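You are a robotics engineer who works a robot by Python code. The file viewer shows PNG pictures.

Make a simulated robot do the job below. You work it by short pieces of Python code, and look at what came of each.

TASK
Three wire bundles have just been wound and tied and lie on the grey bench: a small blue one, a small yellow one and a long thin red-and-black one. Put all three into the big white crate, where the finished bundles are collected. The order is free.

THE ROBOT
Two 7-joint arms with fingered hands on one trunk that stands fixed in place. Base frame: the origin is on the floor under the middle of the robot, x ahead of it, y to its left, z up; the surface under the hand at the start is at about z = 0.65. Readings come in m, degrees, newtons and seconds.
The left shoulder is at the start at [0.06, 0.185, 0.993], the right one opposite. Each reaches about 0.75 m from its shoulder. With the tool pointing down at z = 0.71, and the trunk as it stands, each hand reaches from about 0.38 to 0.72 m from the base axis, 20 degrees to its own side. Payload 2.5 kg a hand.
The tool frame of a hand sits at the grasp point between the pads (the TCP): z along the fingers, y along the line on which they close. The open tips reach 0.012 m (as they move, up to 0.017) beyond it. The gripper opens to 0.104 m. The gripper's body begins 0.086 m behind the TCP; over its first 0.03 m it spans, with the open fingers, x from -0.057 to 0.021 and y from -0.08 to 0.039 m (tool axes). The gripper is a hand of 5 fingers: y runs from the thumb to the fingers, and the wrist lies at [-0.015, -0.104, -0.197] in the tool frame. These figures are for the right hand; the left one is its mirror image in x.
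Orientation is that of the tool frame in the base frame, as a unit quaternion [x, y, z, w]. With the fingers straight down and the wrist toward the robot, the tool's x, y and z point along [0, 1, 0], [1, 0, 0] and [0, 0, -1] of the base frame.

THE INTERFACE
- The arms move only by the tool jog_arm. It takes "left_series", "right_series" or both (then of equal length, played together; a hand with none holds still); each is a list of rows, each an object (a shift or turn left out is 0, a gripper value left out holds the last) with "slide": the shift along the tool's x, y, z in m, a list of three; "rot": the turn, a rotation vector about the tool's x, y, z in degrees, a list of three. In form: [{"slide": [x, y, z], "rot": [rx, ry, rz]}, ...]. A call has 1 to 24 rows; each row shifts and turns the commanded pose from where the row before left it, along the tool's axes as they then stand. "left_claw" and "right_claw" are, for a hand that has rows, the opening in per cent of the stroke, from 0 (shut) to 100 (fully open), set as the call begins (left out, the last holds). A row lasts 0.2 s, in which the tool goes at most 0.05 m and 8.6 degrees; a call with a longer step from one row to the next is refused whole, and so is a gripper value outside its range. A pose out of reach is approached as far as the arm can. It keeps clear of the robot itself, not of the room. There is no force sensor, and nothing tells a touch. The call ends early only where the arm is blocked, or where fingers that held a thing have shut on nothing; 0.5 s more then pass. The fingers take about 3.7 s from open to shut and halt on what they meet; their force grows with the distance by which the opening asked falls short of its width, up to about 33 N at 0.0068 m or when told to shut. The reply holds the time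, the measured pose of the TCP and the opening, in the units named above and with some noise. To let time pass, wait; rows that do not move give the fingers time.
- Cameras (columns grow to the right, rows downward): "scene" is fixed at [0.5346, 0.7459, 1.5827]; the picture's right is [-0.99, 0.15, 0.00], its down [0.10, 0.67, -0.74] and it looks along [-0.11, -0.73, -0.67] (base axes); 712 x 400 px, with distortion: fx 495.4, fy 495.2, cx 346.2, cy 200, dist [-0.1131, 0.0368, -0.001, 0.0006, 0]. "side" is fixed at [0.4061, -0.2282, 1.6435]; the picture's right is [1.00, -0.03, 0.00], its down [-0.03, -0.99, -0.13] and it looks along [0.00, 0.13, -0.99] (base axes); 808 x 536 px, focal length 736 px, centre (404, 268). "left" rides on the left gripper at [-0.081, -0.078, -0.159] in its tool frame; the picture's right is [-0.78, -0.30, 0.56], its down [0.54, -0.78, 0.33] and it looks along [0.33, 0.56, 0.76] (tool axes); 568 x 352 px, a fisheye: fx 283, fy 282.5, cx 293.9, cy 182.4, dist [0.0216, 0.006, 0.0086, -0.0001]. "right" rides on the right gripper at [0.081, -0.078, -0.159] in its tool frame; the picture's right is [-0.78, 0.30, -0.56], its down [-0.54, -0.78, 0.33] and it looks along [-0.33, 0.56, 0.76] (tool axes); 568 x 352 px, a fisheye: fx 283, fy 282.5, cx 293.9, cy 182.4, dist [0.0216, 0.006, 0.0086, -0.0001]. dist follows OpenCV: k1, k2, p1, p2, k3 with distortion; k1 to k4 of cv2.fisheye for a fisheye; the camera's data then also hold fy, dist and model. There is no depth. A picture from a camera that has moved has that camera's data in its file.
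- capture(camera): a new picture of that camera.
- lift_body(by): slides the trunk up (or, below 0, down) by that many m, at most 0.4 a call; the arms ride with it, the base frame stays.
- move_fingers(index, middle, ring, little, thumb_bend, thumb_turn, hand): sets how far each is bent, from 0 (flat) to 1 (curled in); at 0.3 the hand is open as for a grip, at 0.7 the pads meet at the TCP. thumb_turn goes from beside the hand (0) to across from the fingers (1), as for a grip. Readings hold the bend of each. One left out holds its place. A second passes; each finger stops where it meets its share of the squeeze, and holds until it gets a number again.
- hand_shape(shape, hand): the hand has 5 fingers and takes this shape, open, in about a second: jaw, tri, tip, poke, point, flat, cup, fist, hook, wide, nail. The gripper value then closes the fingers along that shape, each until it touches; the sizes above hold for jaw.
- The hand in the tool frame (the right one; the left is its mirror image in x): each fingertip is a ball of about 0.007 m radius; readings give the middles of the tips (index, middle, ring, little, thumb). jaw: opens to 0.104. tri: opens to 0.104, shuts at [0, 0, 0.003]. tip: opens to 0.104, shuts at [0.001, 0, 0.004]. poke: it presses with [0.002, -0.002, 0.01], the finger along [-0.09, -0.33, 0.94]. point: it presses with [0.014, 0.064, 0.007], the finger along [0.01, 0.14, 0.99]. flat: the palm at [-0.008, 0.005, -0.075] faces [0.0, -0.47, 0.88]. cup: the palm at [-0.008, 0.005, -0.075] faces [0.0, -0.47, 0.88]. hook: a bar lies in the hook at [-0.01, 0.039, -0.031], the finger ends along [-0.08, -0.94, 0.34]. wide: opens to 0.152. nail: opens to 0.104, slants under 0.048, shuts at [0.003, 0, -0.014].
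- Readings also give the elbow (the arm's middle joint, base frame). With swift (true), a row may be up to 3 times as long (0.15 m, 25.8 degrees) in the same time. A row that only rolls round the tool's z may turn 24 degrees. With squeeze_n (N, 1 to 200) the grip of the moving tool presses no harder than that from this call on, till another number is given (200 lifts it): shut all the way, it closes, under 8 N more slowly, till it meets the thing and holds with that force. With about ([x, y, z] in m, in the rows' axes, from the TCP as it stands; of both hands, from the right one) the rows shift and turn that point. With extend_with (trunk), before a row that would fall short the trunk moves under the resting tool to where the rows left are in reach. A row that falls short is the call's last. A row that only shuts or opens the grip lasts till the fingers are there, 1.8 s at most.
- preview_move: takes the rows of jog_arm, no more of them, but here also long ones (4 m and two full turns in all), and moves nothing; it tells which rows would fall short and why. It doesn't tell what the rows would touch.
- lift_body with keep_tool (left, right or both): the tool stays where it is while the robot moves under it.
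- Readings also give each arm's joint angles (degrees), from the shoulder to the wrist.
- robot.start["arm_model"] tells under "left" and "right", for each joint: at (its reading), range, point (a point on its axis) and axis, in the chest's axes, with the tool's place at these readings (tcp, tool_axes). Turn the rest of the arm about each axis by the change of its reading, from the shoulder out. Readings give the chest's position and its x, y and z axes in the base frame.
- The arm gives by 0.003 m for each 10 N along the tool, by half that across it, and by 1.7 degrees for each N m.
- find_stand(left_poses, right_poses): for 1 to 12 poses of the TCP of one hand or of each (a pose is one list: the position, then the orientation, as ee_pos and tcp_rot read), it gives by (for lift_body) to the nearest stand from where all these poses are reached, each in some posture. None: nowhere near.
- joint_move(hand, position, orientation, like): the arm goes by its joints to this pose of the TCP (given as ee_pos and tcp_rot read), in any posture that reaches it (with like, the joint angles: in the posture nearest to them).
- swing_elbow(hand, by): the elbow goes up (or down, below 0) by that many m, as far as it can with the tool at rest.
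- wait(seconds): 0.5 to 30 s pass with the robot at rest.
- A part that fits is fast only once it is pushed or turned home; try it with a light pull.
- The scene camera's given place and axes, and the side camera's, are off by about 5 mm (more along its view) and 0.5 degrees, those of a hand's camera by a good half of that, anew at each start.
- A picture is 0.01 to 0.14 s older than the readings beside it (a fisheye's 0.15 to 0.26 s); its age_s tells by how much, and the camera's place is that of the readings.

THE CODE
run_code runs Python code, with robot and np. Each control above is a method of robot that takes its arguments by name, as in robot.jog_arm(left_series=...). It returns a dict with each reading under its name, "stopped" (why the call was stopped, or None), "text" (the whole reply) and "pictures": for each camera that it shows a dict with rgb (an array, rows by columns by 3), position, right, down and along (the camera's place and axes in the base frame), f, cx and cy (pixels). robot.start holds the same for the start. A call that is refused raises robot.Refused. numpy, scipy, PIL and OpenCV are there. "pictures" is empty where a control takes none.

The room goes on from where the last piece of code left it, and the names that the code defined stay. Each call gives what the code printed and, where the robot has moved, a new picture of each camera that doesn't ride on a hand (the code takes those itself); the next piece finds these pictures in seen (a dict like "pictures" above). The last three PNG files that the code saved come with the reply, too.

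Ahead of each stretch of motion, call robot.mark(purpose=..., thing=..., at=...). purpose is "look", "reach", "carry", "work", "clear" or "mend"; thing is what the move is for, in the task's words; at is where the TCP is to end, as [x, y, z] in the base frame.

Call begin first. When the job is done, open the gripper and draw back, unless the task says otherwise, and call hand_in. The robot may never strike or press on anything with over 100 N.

Request:
begin()

```text
The code runs in /workdir/runs/start0.
time: 0.0
left_ee_pos: [0.5154, 0.0678, 0.887]
left_tcp_rot: [0.706, 0.708, 0.0, 0.0]
left_gripper_width: 0.1038
left_shape: jaw
left_bend: [0.3, 0.3, 0.3, 0.3, 0.3, 0.97]
left_fingertips: [[-0.0052, 0.0577, 0.0029], [0.011, 0.0592, 0.0041], [0.0283, 0.0604, 0.0002], [0.0422, 0.0562, -0.0194], [0.0001, -0.0592, 0.0016]]
left_joint angles: [74.3, 21.3, -48.6, 98.8, 42.4, -107.0, 51.4]
left_elbow: [0.3106, 0.2682, 0.9361]
right_ee_pos: [0.4511, -0.2745, 0.9389]
right_tcp_rot: [0.707, 0.707, -0.001, -0.001]
right_gripper_width: 0.1039
right_shape: jaw
right_bend: [0.3, 0.3, 0.3, 0.3, 0.3, 0.97]
right_fingertips: [[0.0063, 0.0582, 0.0026], [-0.011, 0.059, 0.0033], [-0.0282, 0.0593, -0.0006], [-0.0429, 0.0567, -0.0189], [0.0001, -0.0595, 0.0013]]
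right_joint angles: [-12.5, 125.3, 23.1, 109.8, 103.2, -53.7, 37.4]
right_elbow: [0.113, -0.4027, 1.1463]
trunk travel left (down, up): [-0.548, 0.302]
chest position: [0.0036, -0.0001, 0.9929]
chest axes: [[1.0, 0.0002, -0.0037], [-0.0002, 1.0, 0.0011], [0.0037, -0.0011, 1.0]]
at 0 s; pictures: scene, side
```

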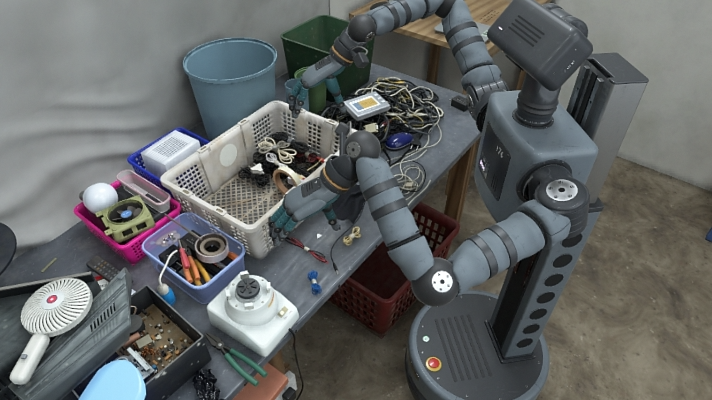

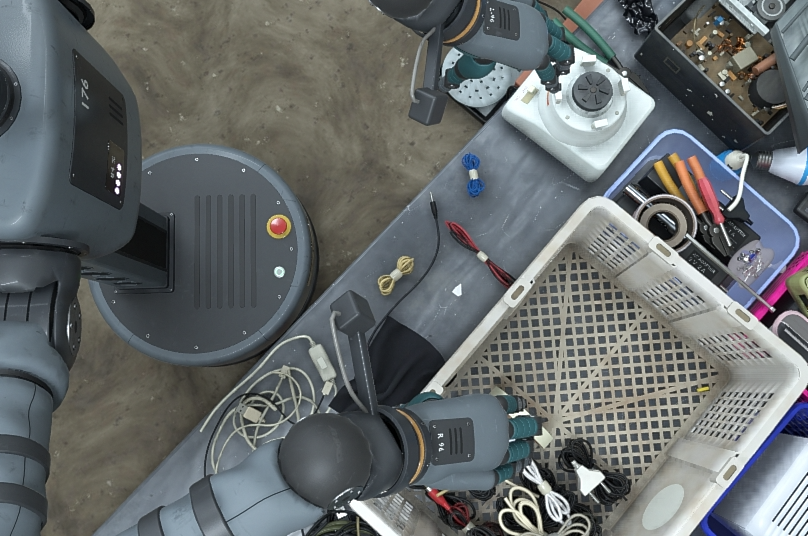

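```python
import numpy as np, cv2
from PIL import Image
print(robot.start.keys())
S=robot.start
for k,v in S['pictures'].items():
    print(k,{a:b for a,b in v.items() if a!='rgb'})
print(S['arm_model'])
def crop(p,box,s,name):
    im=Image.fromarray(p['rgb']).crop(box); im=im.resize((int(im.width*s),int(im.height*s)),Image.BICUBIC); im.save(name)
crop(S['pictures']['side'],(340,120,580,360),4,'a.png')
crop(S['pictures']['scene'],(260,180,400,320),6,'b.png')
l=robot.capture(camera='left'); r=robot.capture(camera='right')
print(l.keys(), l['text'])
Image.fromarray(np.vstack([l['pictures']['left']['rgb'],r['pictures']['right']['rgb']])).resize((1136,1408),Image.BICUBIC).save('c.png')
```

```text
dict_keys(['stopped', 'text', 'time', 'left_ee_pos', 'left_tcp_rot', 'left_gripper_width', 'left_shape', 'left_bend', 'left_fingertips', 'left_joint angles', 'left_elbow', 'right_ee_pos', 'right_tcp_rot', 'right_gripper_width', 'right_shape', 'right_bend', 'right_fingertips', 'right_joint angles', 'right_elbow', 'trunk travel left (down, up)', 'chest position', 'chest axes', 'pictures', 'arm_model'])
scene {'position': array([0.5346, 0.7459, 1.5827]), 'right': array([-0.9883,  0.1524,  0.    ]), 'down': array([ 0.1028,  0.6663, -0.7386]), 'along': array([-0.1126, -0.7299, -0.6742]), 'f': 495.4, 'cx': 346.2, 'cy': 200.0, 'fy': 495.2, 'dist': array([-0.1131,  0.0368, -0.001 ,  0.0006,  0.    ]), 'model': 'radial', 'age_s': 0.034}
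right {'position': array([ 0.3733, -0.195 ,  1.0976]), 'right': array([ 0.2963, -0.7768,  0.5556]), 'down': array([-0.777 , -0.5344, -0.3328]), 'along': array([ 0.5554, -0.3331, -0.7619]), 'f': 283.0, 'cx': 293.9, 'cy': 182.4, 'fy': 282.5, 'dist': array([ 0.0216,  0.006 ,  0.0086, -0.0001]), 'model': 'fisheye', 'age_s': 0.179}
left {'position': array([ 0.435 , -0.0137,  1.0462]), 'right': array([-0.2953, -0.7758, -0.5575]), 'down': array([-0.7764,  0.535 , -0.3332]), 'along': array([ 0.5568,  0.3344, -0.7604]), 'f': 283.0, 'cx': 293.9, 'cy': 182.4, 'fy': 282.5, 'dist': array([ 0.0216,  0.006 ,  0.0086, -0.0001]), 'model': 'fisheye', 'age_s': 0.243}
side {'position': array([ 0.4061, -0.2282,  1.6435]), 'right': array([ 0.9995, -0.0316,  0.    ]), 'down': array([-0.0314, -0.9916, -0.1258]), 'along': array([ 0.004 ,  0.1257, -0.9921]), 'f': 736.3, 'cx': 404.0, 'cy': 268.0, 'age_s': 0.046}
{'left': {'at': [74.34, 21.31, -48.62, 98.83, 42.38, -107.04, 51.41], 'range': [[-66.0, 170.0], [-23.0, 147.0], [-147.0, 147.0], [2.0, 144.0], [-164.0, 164.0], [-115.0, 115.0], [-172.0, 172.0]], 'point': [[0.0563, 0.1259, 0.0], [0.0563, 0.1861, 0.0], [0.1291, 0.2155, -0.0202], [0.3076, 0.2701, -0.0558], [0.3508, 0.2143, -0.0103], [0.4021, 0.0849, 0.0932], [0.4355, 0.0849, 0.0495]], 'axis': [[0.0, -1.0, 0.0011], [0.2664, 0.001, 0.9639], [-0.898, -0.3631, 0.2486], [0.0317, -0.6167, -0.7866], [-0.2958, 0.7459, -0.5968], [-0.6201, -0.6251, -0.474], [-0.608, 0.0011, 0.7939]], 'slides': [False, False, False, False, False, False, False], 'tcp': [0.5081, 0.0696, -0.1032], 'tool_axes': [[-0.0008, 1.0, -0.002], [1.0, 0.0008, 0.0078], [0.0078, -0.002, -1.0]]}, 'right': {'at': [-12.54, 125.27, 23.14, 109.82, 103.2, -53.74, 37.41], 'range': [[-66.0, 170.0], [-23.0, 147.0], [-147.0, 147.0], [2.0, 144.0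], [-164.0, 164.0], [-115.0, 115.0], [-172.0, 172.0]], 'point': [[0.0563, -0.1237, 0.0003], [0.0563, -0.1839, 0.0004], [0.0663, -0.25, 0.0461], [0.1089, -0.3997, 0.1552], [0.1886, -0.3735, 0.16], [0.3391, -0.2885, 0.1458], [0.3725, -0.2885, 0.1021]], 'axis': [[0.0, -1.0, 0.0011], [-0.9769, 0.0002, 0.2136], [0.1233, -0.8159, 0.5649], [-0.2235, 0.5318, 0.8168], [0.8678, 0.4902, -0.0817], [0.4832, -0.7937, 0.3695], [0.607, -0.0004, -0.7947]], 'slides': [False, False, False, False, False, False, False], 'tcp': [0.4448, -0.2736, -0.0507], 'tool_axes': [[-0.0006, 1.0, -0.001], [1.0, 0.0006, 0.0065], [0.0065, -0.001, -1.0]]}}
dict_keys(['stopped', 'text', 'taken', 'pictures']) taken
at 0 s; pictures: a.png, b.png, c.png
```

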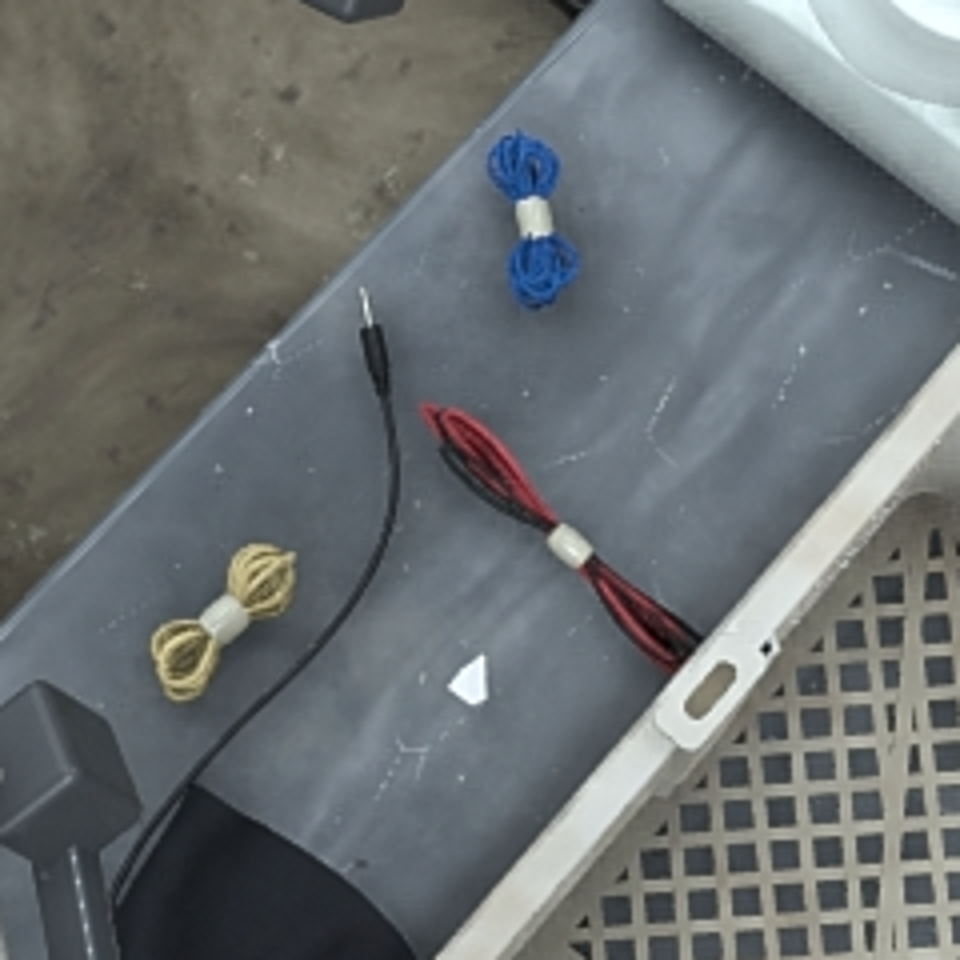

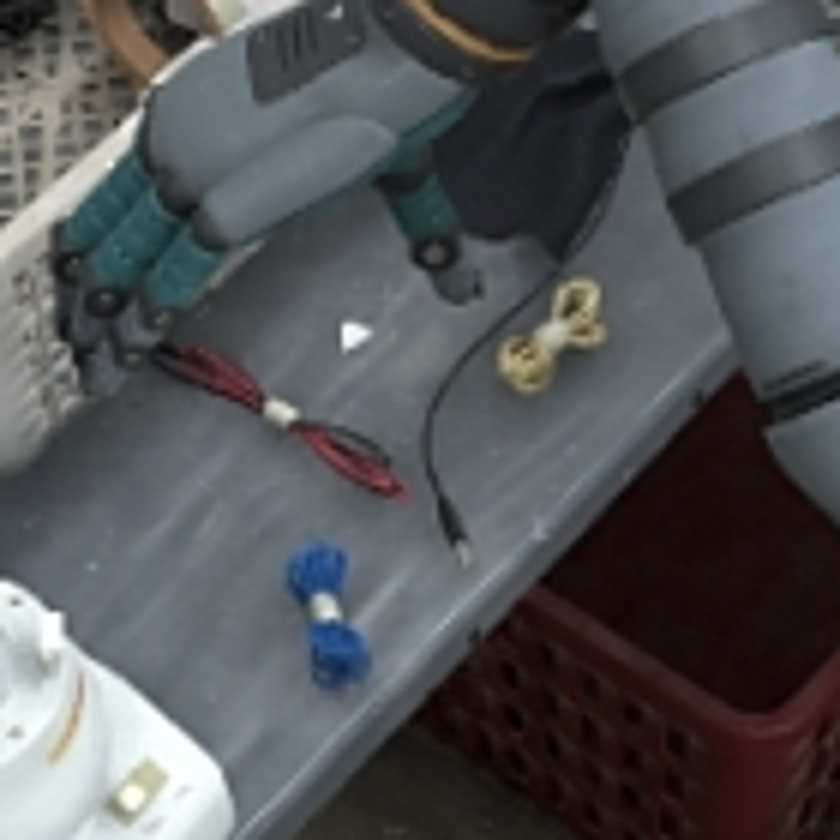

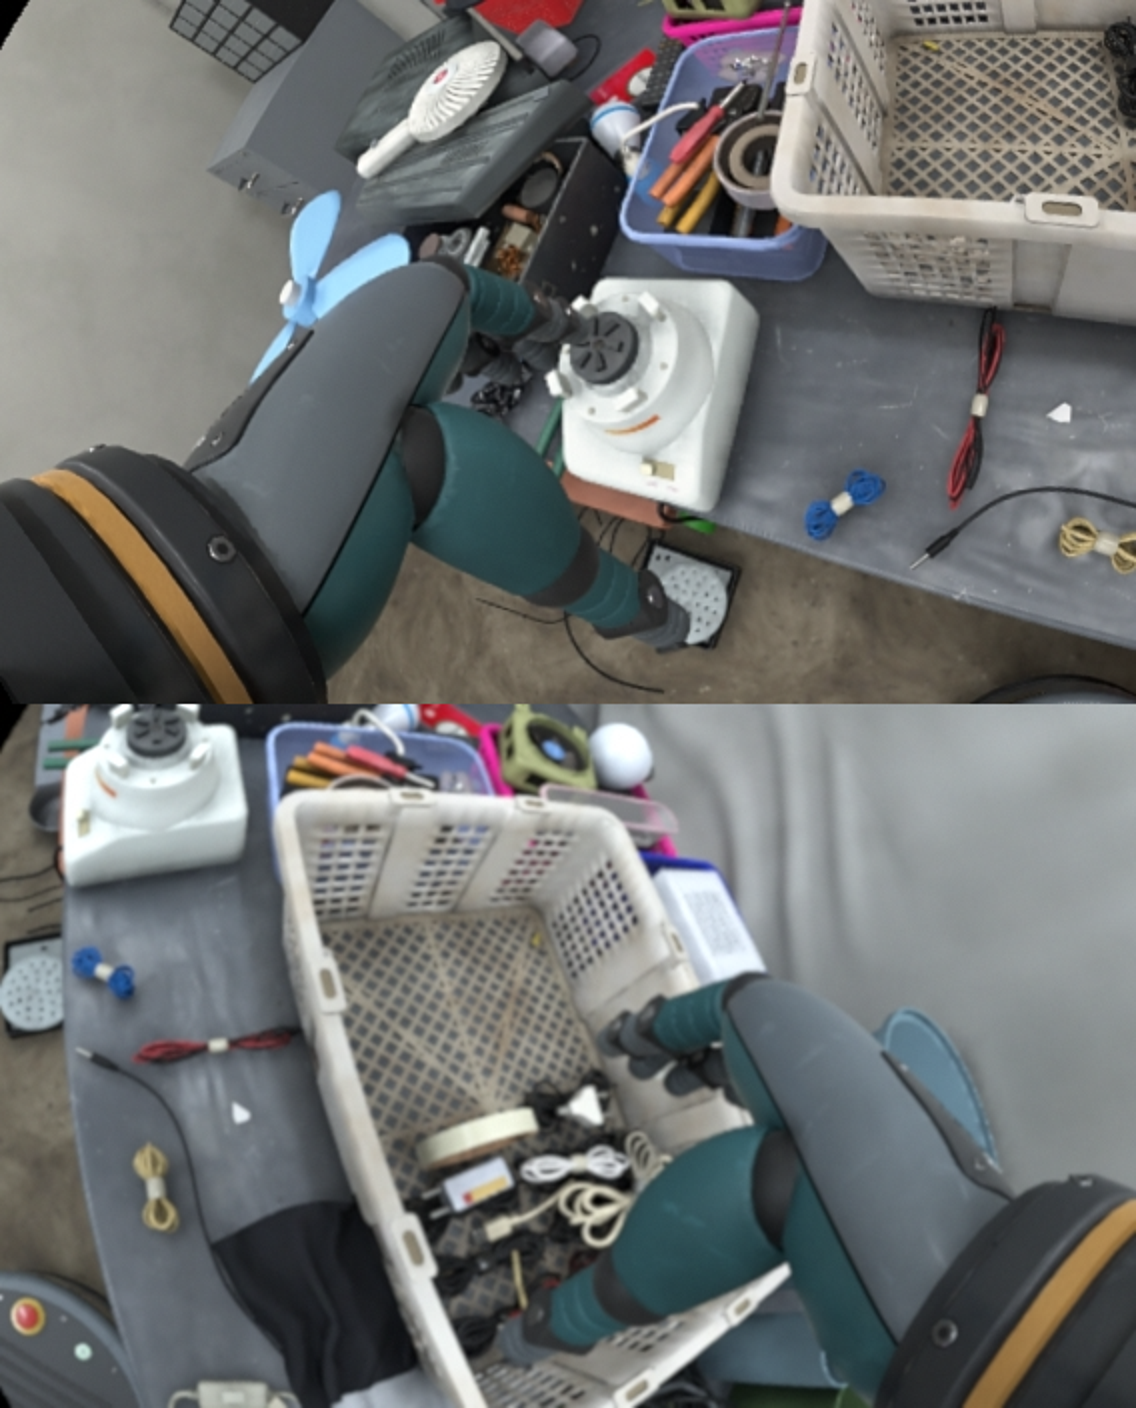

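```python
from scipy.spatial.transform import Rotation as Rot
def K(p): return np.array([[p['f'],0,p['cx']],[0,p.get('fy',p['f']),p['cy']],[0,0,1.]])
def ray(p,uv):
    uv=np.array(uv,float).reshape(1,1,2)
    m=p.get('model')
    if m=='fisheye': n=cv2.fisheye.undistortPoints(uv,K(p),np.array(p['dist'],float)).ravel()
    elif m=='radial': n=cv2.undistortPoints(uv,K(p),np.array(p['dist'],float)).ravel()
    else: n=np.array([(uv[0,0,0]-p['cx'])/p['f'],(uv[0,0,1]-p['cy'])/p['f']])
    d=n[0]*p['right']+n[1]*p['down']+p['along']
    return np.array(p['position']),d/np.linalg.norm(d)
def proj(p,X):
    X=np.atleast_2d(X)-p['position']
    c=np.stack([X@p['right'],X@p['down'],X@p['along']],1).astype(float)
    m=p.get('model')
    if m=='fisheye': return cv2.fisheye.projectPoints(c.reshape(-1,1,3),np.zeros(3),np.zeros(3),K(p),np.array(p['dist'],float))[0].reshape(-1,2)
    d=np.array(p['dist'],float) if m=='radial' else np.zeros(5)
    return cv2.projectPoints(c,np.zeros(3),np.zeros(3),K(p),d)[0].reshape(-1,2)
def onz(p,uv,z):
    o,d=ray(p,uv); return o+d*(z-o[2])/d[2]
def tri(obs):
    A=np.zeros((3,3));b=np.zeros(3);rs=[]
    for p,uv in obs:
        o,d=ray(p,uv);M=np.eye(3)-np.outer(d,d);A+=M;b+=M@o;rs.append((o,d,M))
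    X=np.linalg.solve(A,b)
    return X.round(4),[round(float(np.linalg.norm(M@(X-o))),4) for o,d,M in rs]
P=dict(S['pictures']); P['left']=l['pictures']['left']; P['right']=r['pictures']['right']
P0=dict(P)
sd=lambda x,y:(340+(x+.5)/4-.5,120+(y+.5)/4-.5)
sc=lambda x,y:(260+(x+.5)/6-.5,180+(y+.5)/6-.5)
lf=lambda x,y:((x+.5)/2-.5,(y+.5)/2-.5)
rt=lambda x,y:((x+.5)/2-.5,(y-704+.5)/2-.5)
feat={'blue':[(534,216),(325,607),(842,502),(104,971)],
'yellow':[(224,619),(553,335),(1107,545),(155,1188)],
'red':[(570,546),(281,411),(980,405),(219,1045)],
'chip':[(471,681),(353,336),(1060,412),(240,1112)],
'jack':[(363,290),(467,565),(911,568),(78,1050)]}
for k,v in feat.items():
    obs=[(P['side'],sd(*v[0])),(P['scene'],sc(*v[1])),(P['left'],lf(*v[2])),(P['right'],rt(*v[3]))]
    print(k,tri(obs),tri(obs[:2]),tri(obs[2:]))
crop(P['left'],(380,130,568,310),6,'a.png')
crop(P['right'],(20,100,200,290),6,'b.png')
crop(P['side'],(400,160,808,536),3,'c.png')
```

```text
blue (array([0.5038, 0.0205, 0.6704]), [0.0038, 0.0047, 0.002, 0.0006]) (array([0.5035, 0.0214, 0.6705]), [0.0042, 0.0042]) (array([0.5031, 0.0186, 0.6749]), [0.0009, 0.0009])
yellow (array([ 0.3939, -0.1121,  0.6679]), [0.0047, 0.0059, 0.0015, 0.0011]) (array([ 0.3933, -0.1119,  0.6669]), [0.0053, 0.0053]) (array([ 0.3946, -0.1124,  0.6729]), [0.0001, 0.0001])
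red (array([ 0.5114, -0.091 ,  0.6631]), [0.0041, 0.0055, 0.0015, 0.0002]) (array([ 0.5109, -0.0905,  0.6625]), [0.0048, 0.0048]) (array([ 0.5115, -0.0915,  0.6653]), [0.0006, 0.0006])
chip (array([ 0.4773, -0.1344,  0.6582]), [0.0036, 0.0063, 0.0024, 0.001]) (array([ 0.4761, -0.1344,  0.6564]), [0.0049, 0.0049]) (array([ 0.478 , -0.1344,  0.662 ]), [0.0009, 0.0009])
jack (array([ 4.453e-01, -1.000e-04,  6.594e-01]), [0.0041, 0.0045, 0.0009, 0.0003]) (array([4.451e-01, 3.000e-04, 6.595e-01]), [0.0043, 0.0043]) (array([ 0.4453, -0.0007,  0.6608]), [0.0005, 0.0005])
at 0 s; pictures: a.png, b.png, c.png
```

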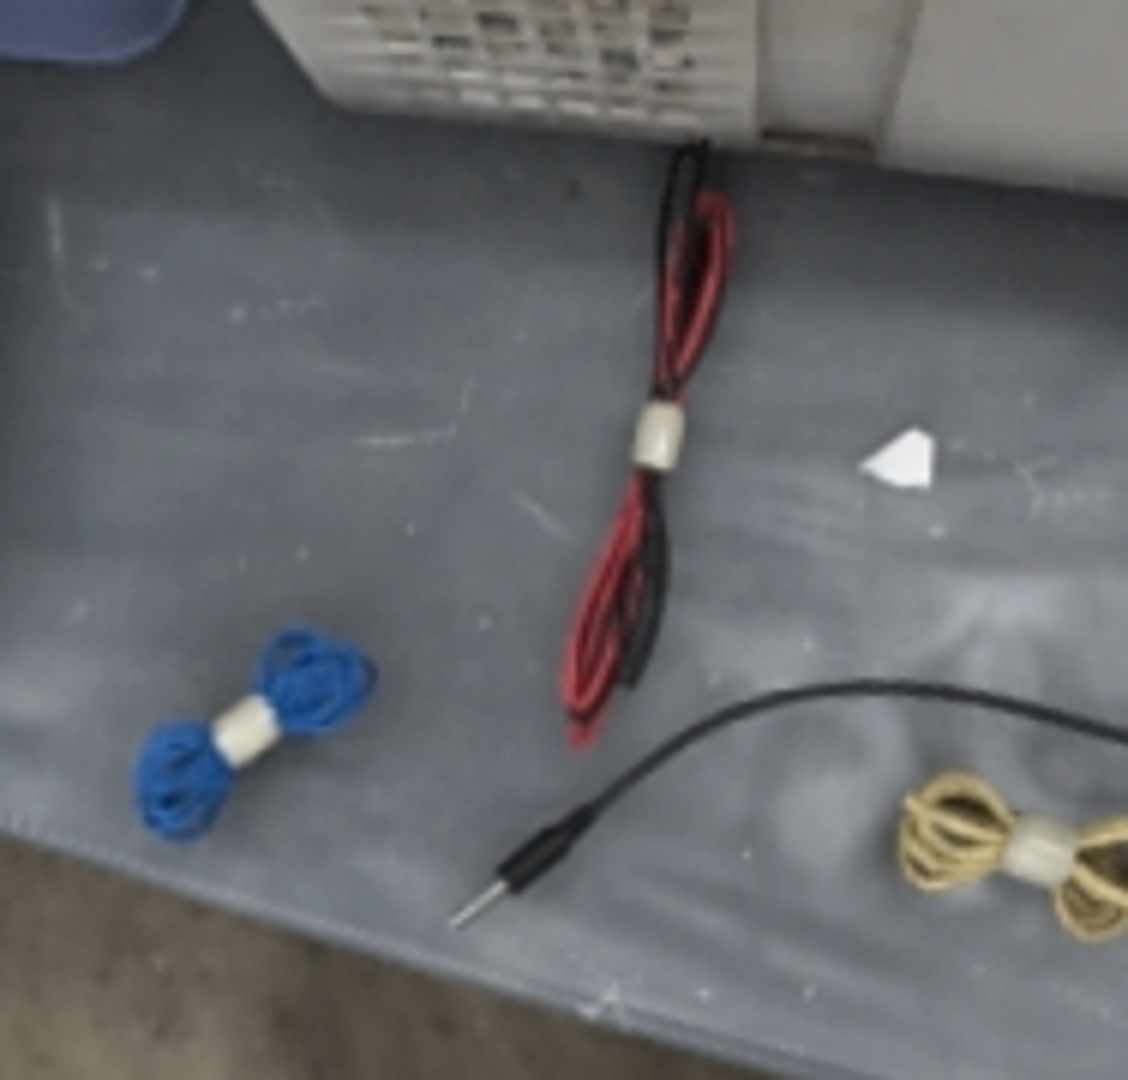

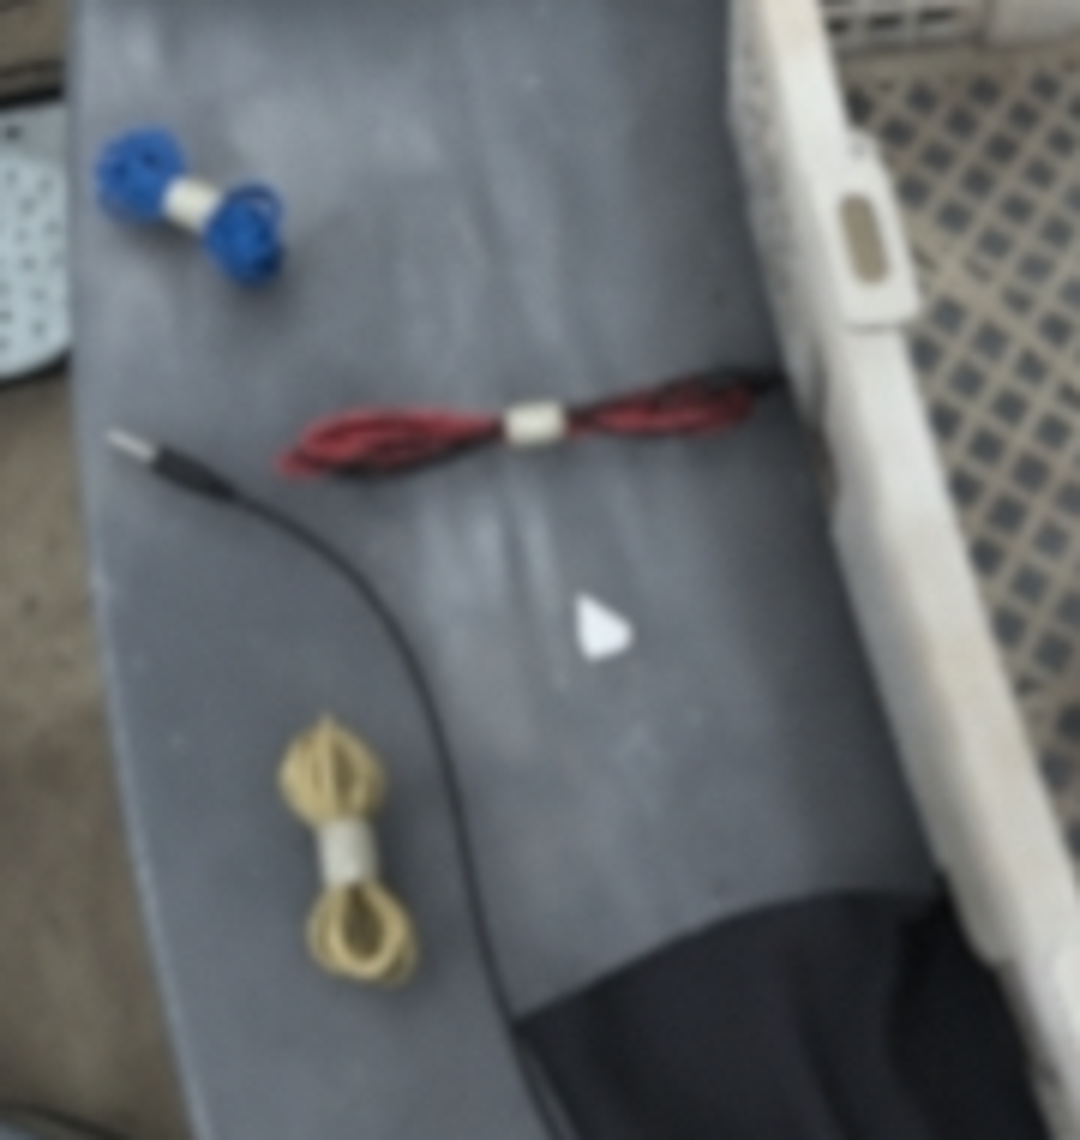

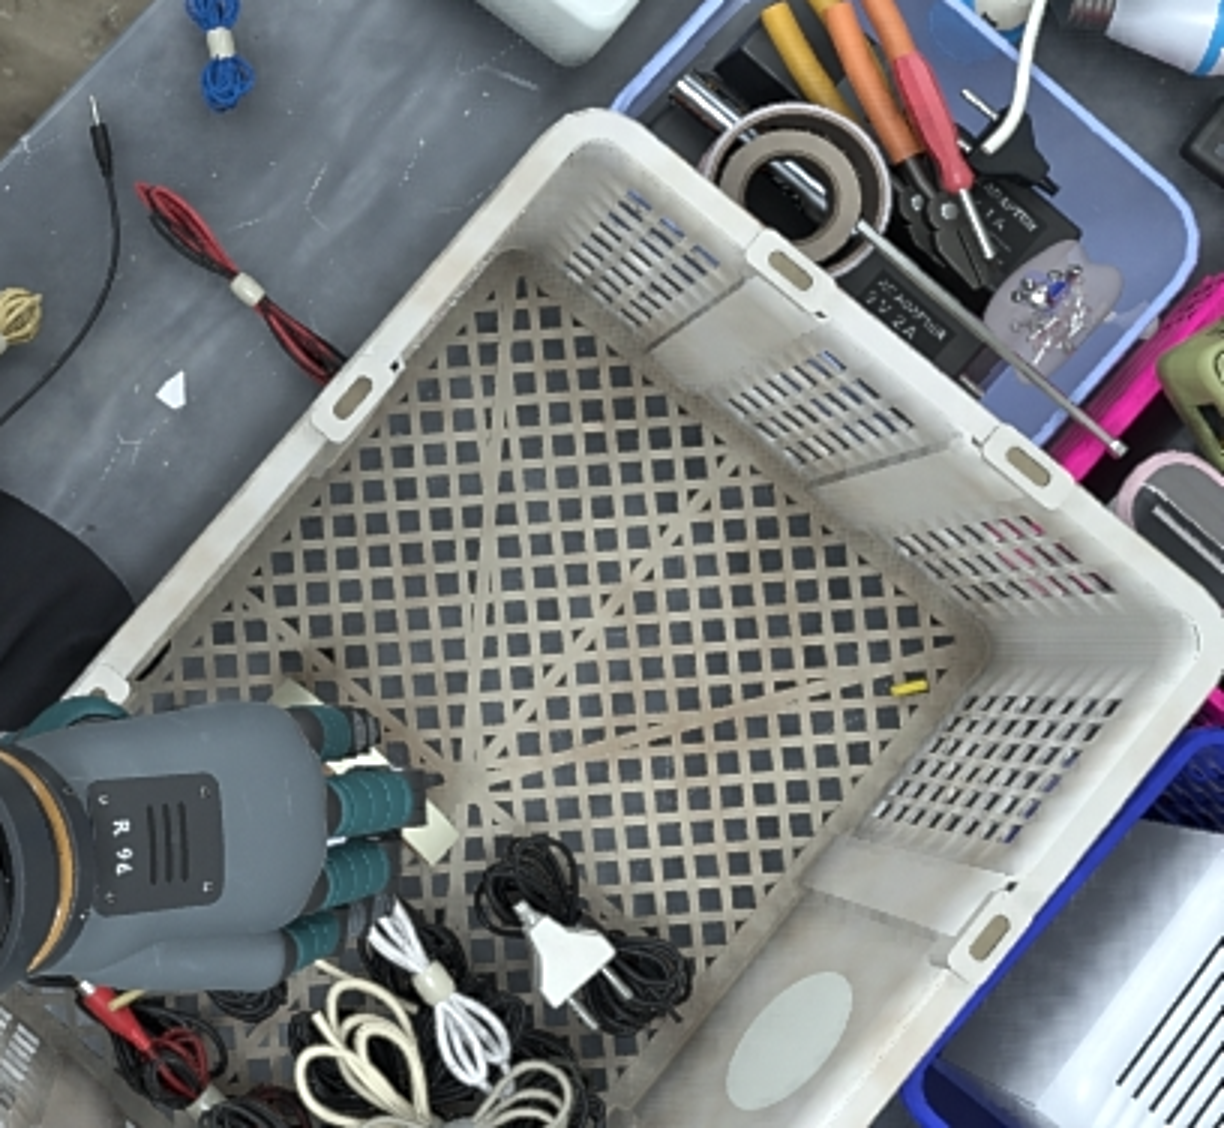

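```python
# average several frames to lower grain
def avg(cam,n=6):
    ps=[robot.capture(camera=cam)['pictures'][cam] for i in range(n)]
    p=dict(ps[-1]); p['rgb']=np.mean([q['rgb'] for q in ps],0).round().astype(np.uint8)
    for k in ['position','right','down','along']: p[k]=np.mean([q[k] for q in ps],0)
    return p
for c in ['side','scene','left','right']: P0[c]=avg(c)
crop(P0['scene'],(150,90,390,330),5,'a.png')
crop(P0['left'],(260,0,568,300),4,'b.png')
crop(P0['right'],(20,0,380,330),3.5,'c.png')
```

```text
at 0 s; pictures: a.png, b.png, c.png
```

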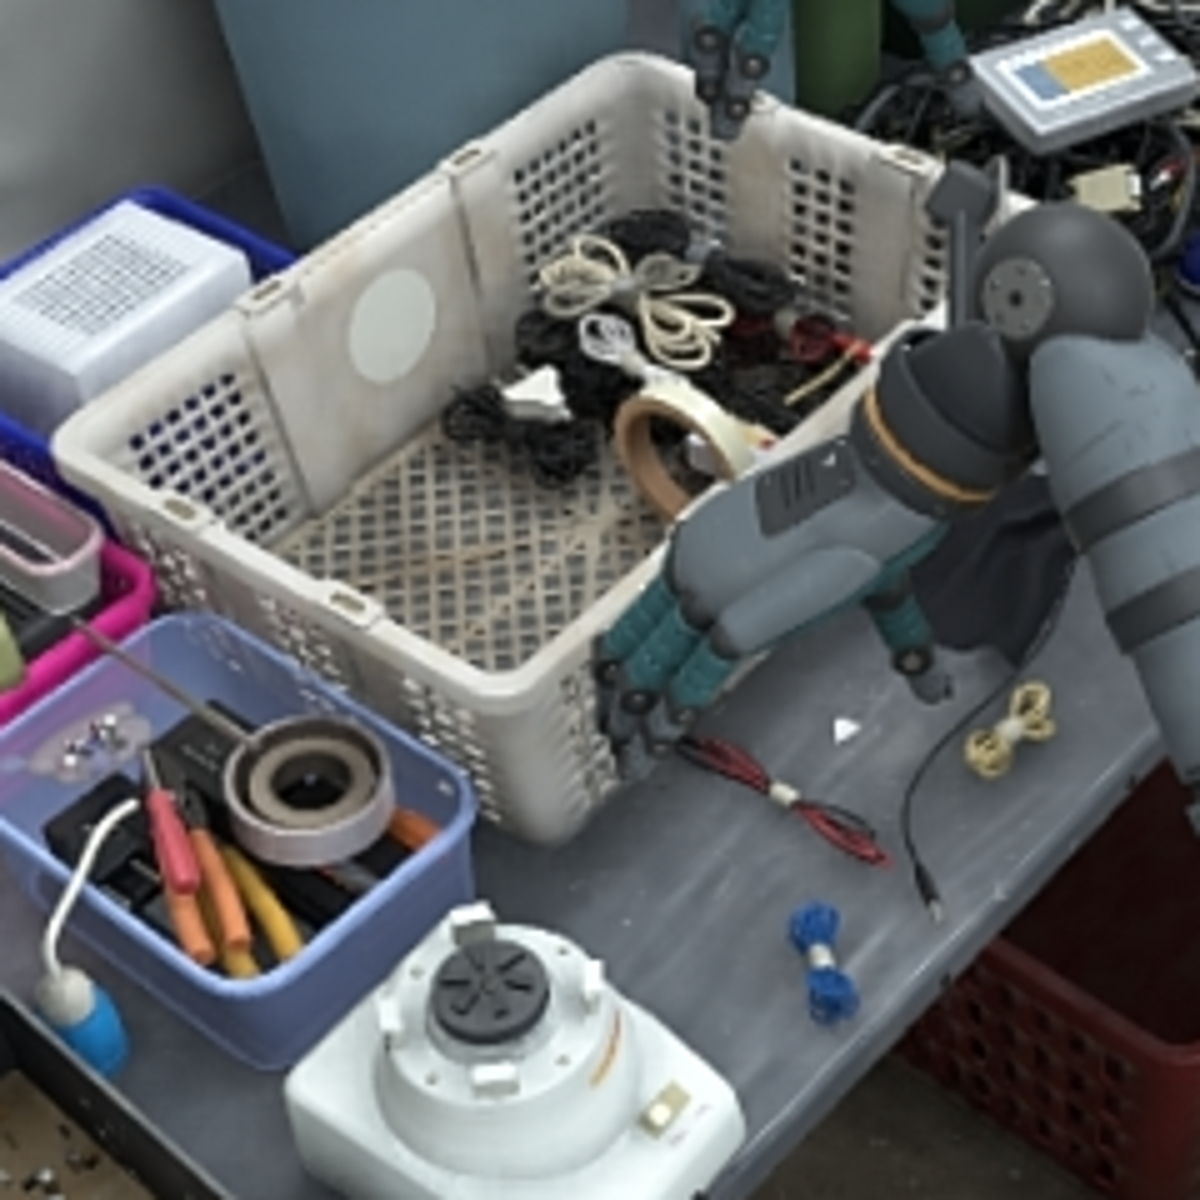

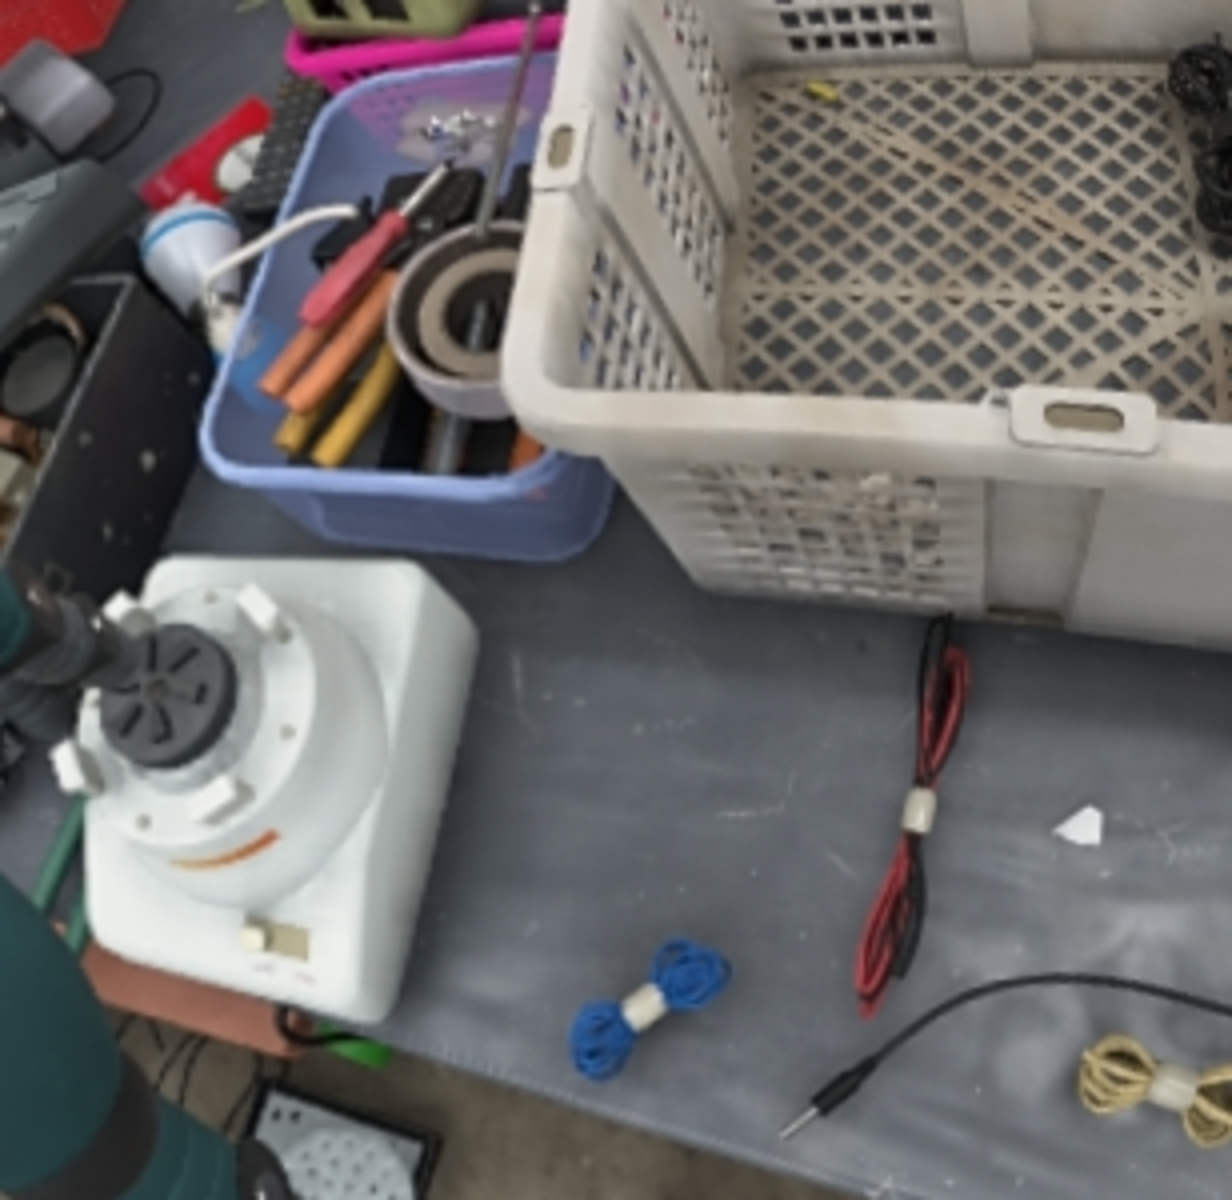

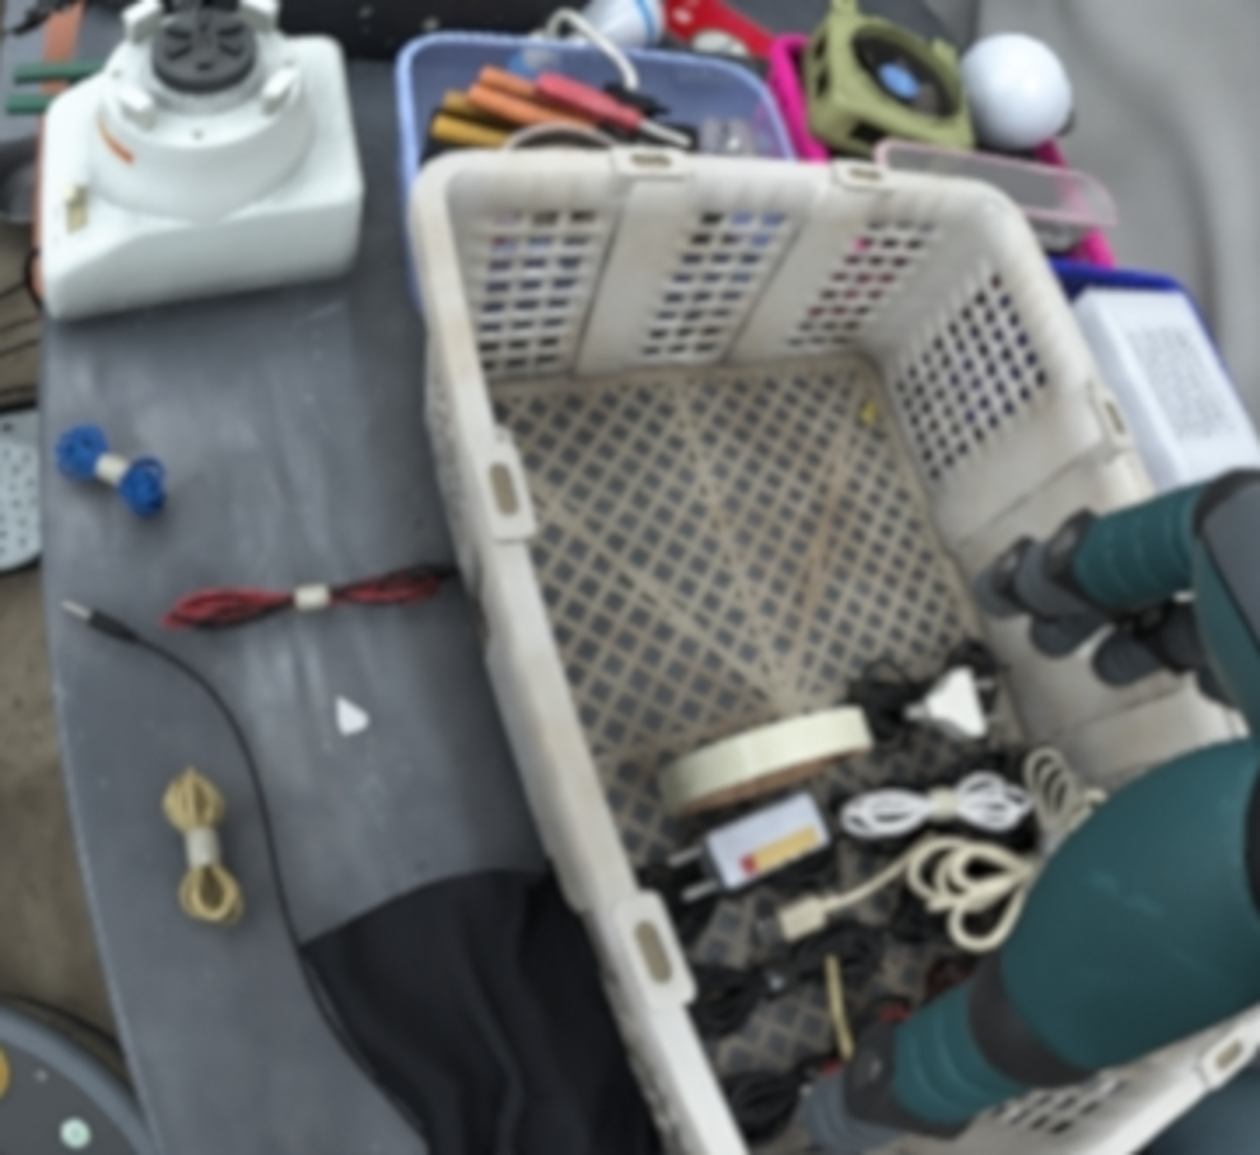

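```python
from scipy.optimize import least_squares
def cv(x0,y0,s): return lambda x,y:(x0+(x+.5)/s-.5,y0+(y+.5)/s-.5)
sd2=cv(400,160,3); sc2=cv(150,90,5); lf2=cv(260,0,4); rt2=cv(20,0,3.5)
F={
'blue':dict(side=sd(534,216),scene=sc2(821,956),left=lf2(644,1006),right=rt2(112,469)),
'yellow':dict(side=sd(224,619),scene=sc2(1011,729),left=lf2(1174,1089),right=rt2(202,847)),
'red':dict(side=sd(570,546),scene=sc2(784,794),left=lf2(919,811),right=rt2(312,597)),
'chip':dict(side=sd(472,681),scene=sc2(844,730),left=lf2(1083,826),right=rt2(350,717)),
'jack':dict(side=sd(363,290),scene=sc2(939,921),left=lf2(783,1136),right=rt2(64,604)),
'redend':dict(side=sd(421,405),scene=sc2(890,864),left=lf2(865,1016),right=rt2(162,623)),
'slotA':dict(side=sd2(352,398),left=lf2(1084,416),right=rt2(505,488)),
'slotB':dict(side=sd2(787,270),scene=sc2(346,602),left=lf2(560,147),right=rt2(650,160)),
'slotC':dict(side=sd2(1026,467),scene=sc2(181,510),right=rt2(863,175)),
'slotD':dict(side=sd2(989,937),scene=sc2(266,294),right=rt2(1114,417)),
'ybit':dict(side=sd2(909,688),left=lf2(822,92),right=rt2(869,412)),
'mixtop':dict(side=(592,91),scene=sc2(489,986),left=lf2(157,689),right=rt2(203,41)),
'mixsw':dict(scene=sc2(659,1114),left=lf2(254,938),right=rt2(72,192)),
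'scrtip':dict(side=sd2(988,257),left=lf2(444,170),right=rt2(688,141)),
'plug':dict(side=sd2(567,957),scene=sc2(538,392),right=rt2(957,705)),
'wtie':dict(side=sd2(433,983),right=rt2(942,803)),
}
cams=['side','scene','left','right']
def pert(p,d):
    q=dict(p);R=Rot.from_rotvec(d[3:]).as_matrix();q['position']=p['position']+d[:3]
    for k in ['right','down','along']: q[k]=R@p[k]
    return q
def ba(F,P,sig):
    cams=list(sig); names=list(F)
    X0=np.array([tri([(P[c],uv) for c,uv in F[n].items()])[0] for n in names])
    def res(x):
        D=x[:6*len(cams)].reshape(-1,6);X=x[6*len(cams):].reshape(-1,3);r=[]
        Q={c:pert(P[c],D[i]) for i,c in enumerate(cams)}
        for i,c in enumerate(cams): r+=list(D[i,:3]/sig[c][0])+list(D[i,3:]/np.radians(sig[c][1]))
        for j,n in enumerate(names):
            for c,uv in F[n].items(): r+=list((proj(Q[c],X[j])[0]-uv)/0.6)
        return np.array(r)
    s=least_squares(res,np.r_[np.zeros(6*len(cams)),X0.ravel()],loss='soft_l1')
    D=s.x[:6*len(cams)].reshape(-1,6);X=s.x[6*len(cams):].reshape(-1,3)
    cov=np.linalg.inv(s.jac.T@s.jac);sdv=np.sqrt(np.diag(cov))[6*len(cams):].reshape(-1,3)
    print('rms',np.sqrt(np.mean(s.fun**2)))
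    for i,c in enumerate(cams): print(c,D[i,:3].round(4),np.degrees(D[i,3:]).round(2))
    for j,n in enumerate(names): print(n,X[j].round(4),sdv[j].round(4))
    return {c:pert(P[c],D[i]) for i,c in enumerate(cams)},dict(zip(names,X)),dict(zip(cams,D))
Q,XX,DD=ba(F,P0,dict(side=(.005,.4),scene=(.005,.4),left=(.002,.2),right=(.002,.2)))
def ortho(p,z,xr,yr,res=0.0005,grid=0.02,name=None,pts=None):
    xs=np.arange(xr[0],xr[1],res);ys=np.arange(yr[1],yr[0],-res)
    G=np.stack(np.meshgrid(xs,ys),-1).reshape(-1,2);G=np.c_[G,np.full(len(G),z)]
    uv=proj(p,G).reshape(len(ys),len(xs),2).astype(np.float32)
    im=cv2.remap(p['rgb'],uv[...,0],uv[...,1],cv2.INTER_CUBIC);ov=im.copy()
    for x in np.arange(np.ceil(xr[0]/grid)*grid,xr[1],grid):
        c=int(round((x-xr[0])/res));cv2.line(ov,(c,0),(c,len(ys)),(255,255,0),1);
    for y in np.arange(np.ceil(yr[0]/grid)*grid,yr[1],grid):
        c=int(round((yr[1]-y)/res));cv2.line(ov,(0,c),(len(xs),c),(255,255,0),1)
    im=cv2.addWeighted(im,.75,ov,.25,0)
    for x in np.arange(np.ceil(xr[0]/grid)*grid,xr[1],grid): cv2.putText(im,'%.2f'%x,(int((x-xr[0])/res)-12,12),0,.35,(0,255,0),1)
    for y in np.arange(np.ceil(yr[0]/grid)*grid,yr[1],grid): cv2.putText(im,'%.2f'%y,(0,int((yr[1]-y)/res)+4),0,.35,(0,255,0),1)
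    for q in (pts if pts is not None else []): cv2.circle(im,(int((q[0]-xr[0])/res),int((yr[1]-q[1])/res)),int(.007/res),(255,0,255),1)
    if name: Image.fromarray(im).save(name)
    return im
ortho(Q['side'],0.667,(0.33,0.63),(-0.2,0.1),0.0003,0.02,'a.png')
ortho(Q['side'],XX['slotA'][2],(0.3,0.95),(-0.45,0.2),0.0006,0.05,'b.png')
ortho(Q['left'],0.662,(0.33,0.63),(-0.2,0.1),0.0003,0.02,'c.png');
```

```text
rms 0.4032325572113199
side [-0.0015  0.0007  0.0008] [-0.05  0.1   0.04]
scene [ 0.0001 -0.0013  0.0014] [0.01 0.08 0.51]
left [-0.0004  0.0002  0.    ] [ 0.06 -0.03 -0.05]
right [ 0.0006 -0.0001 -0.0004] [-0.11  0.01 -0.05]
blue [0.5042 0.02   0.6703] [0.0019 0.0019 0.0033]
yellow [ 0.395  -0.1128  0.6697] [0.0018 0.0018 0.0035]
red [ 0.5123 -0.0912  0.6623] [0.0019 0.0018 0.0034]
chip [ 0.4779 -0.1354  0.6583] [0.0019 0.0019 0.0035]
jack [ 4.457e-01 -5.000e-04  6.612e-01] [0.0018 0.0019 0.0034]
redend [ 0.4649 -0.0412  0.6589] [0.0019 0.0018 0.0035]
slotA [ 0.5351 -0.1536  0.8022] [0.0018 0.0017 0.0025]
slotB [ 0.7052 -0.1094  0.8026] [0.0024 0.0018 0.0025]
slotC [ 0.7903 -0.1878  0.8018] [0.0028 0.002  0.0029]
slotD [ 0.7615 -0.3616  0.8014] [0.0029 0.0025 0.0032]
ybit [ 0.7951 -0.2766  0.6609] [0.0032 0.0024 0.0039]
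mixtop [0.6449 0.0956 0.7717] [0.0022 0.002  0.0028]
mixsw [0.5827 0.1229 0.7063] [0.0021 0.0021 0.0029]
scrtip [ 0.8147 -0.0963  0.7314] [0.0032 0.002  0.0036]
plug [ 0.6275 -0.3801  0.7027] [0.0025 0.0027 0.0039]
wtie [ 0.5708 -0.3875  0.7095] [0.0024 0.0027 0.0045]
at 0 s; pictures: a.png, b.png, c.png
```

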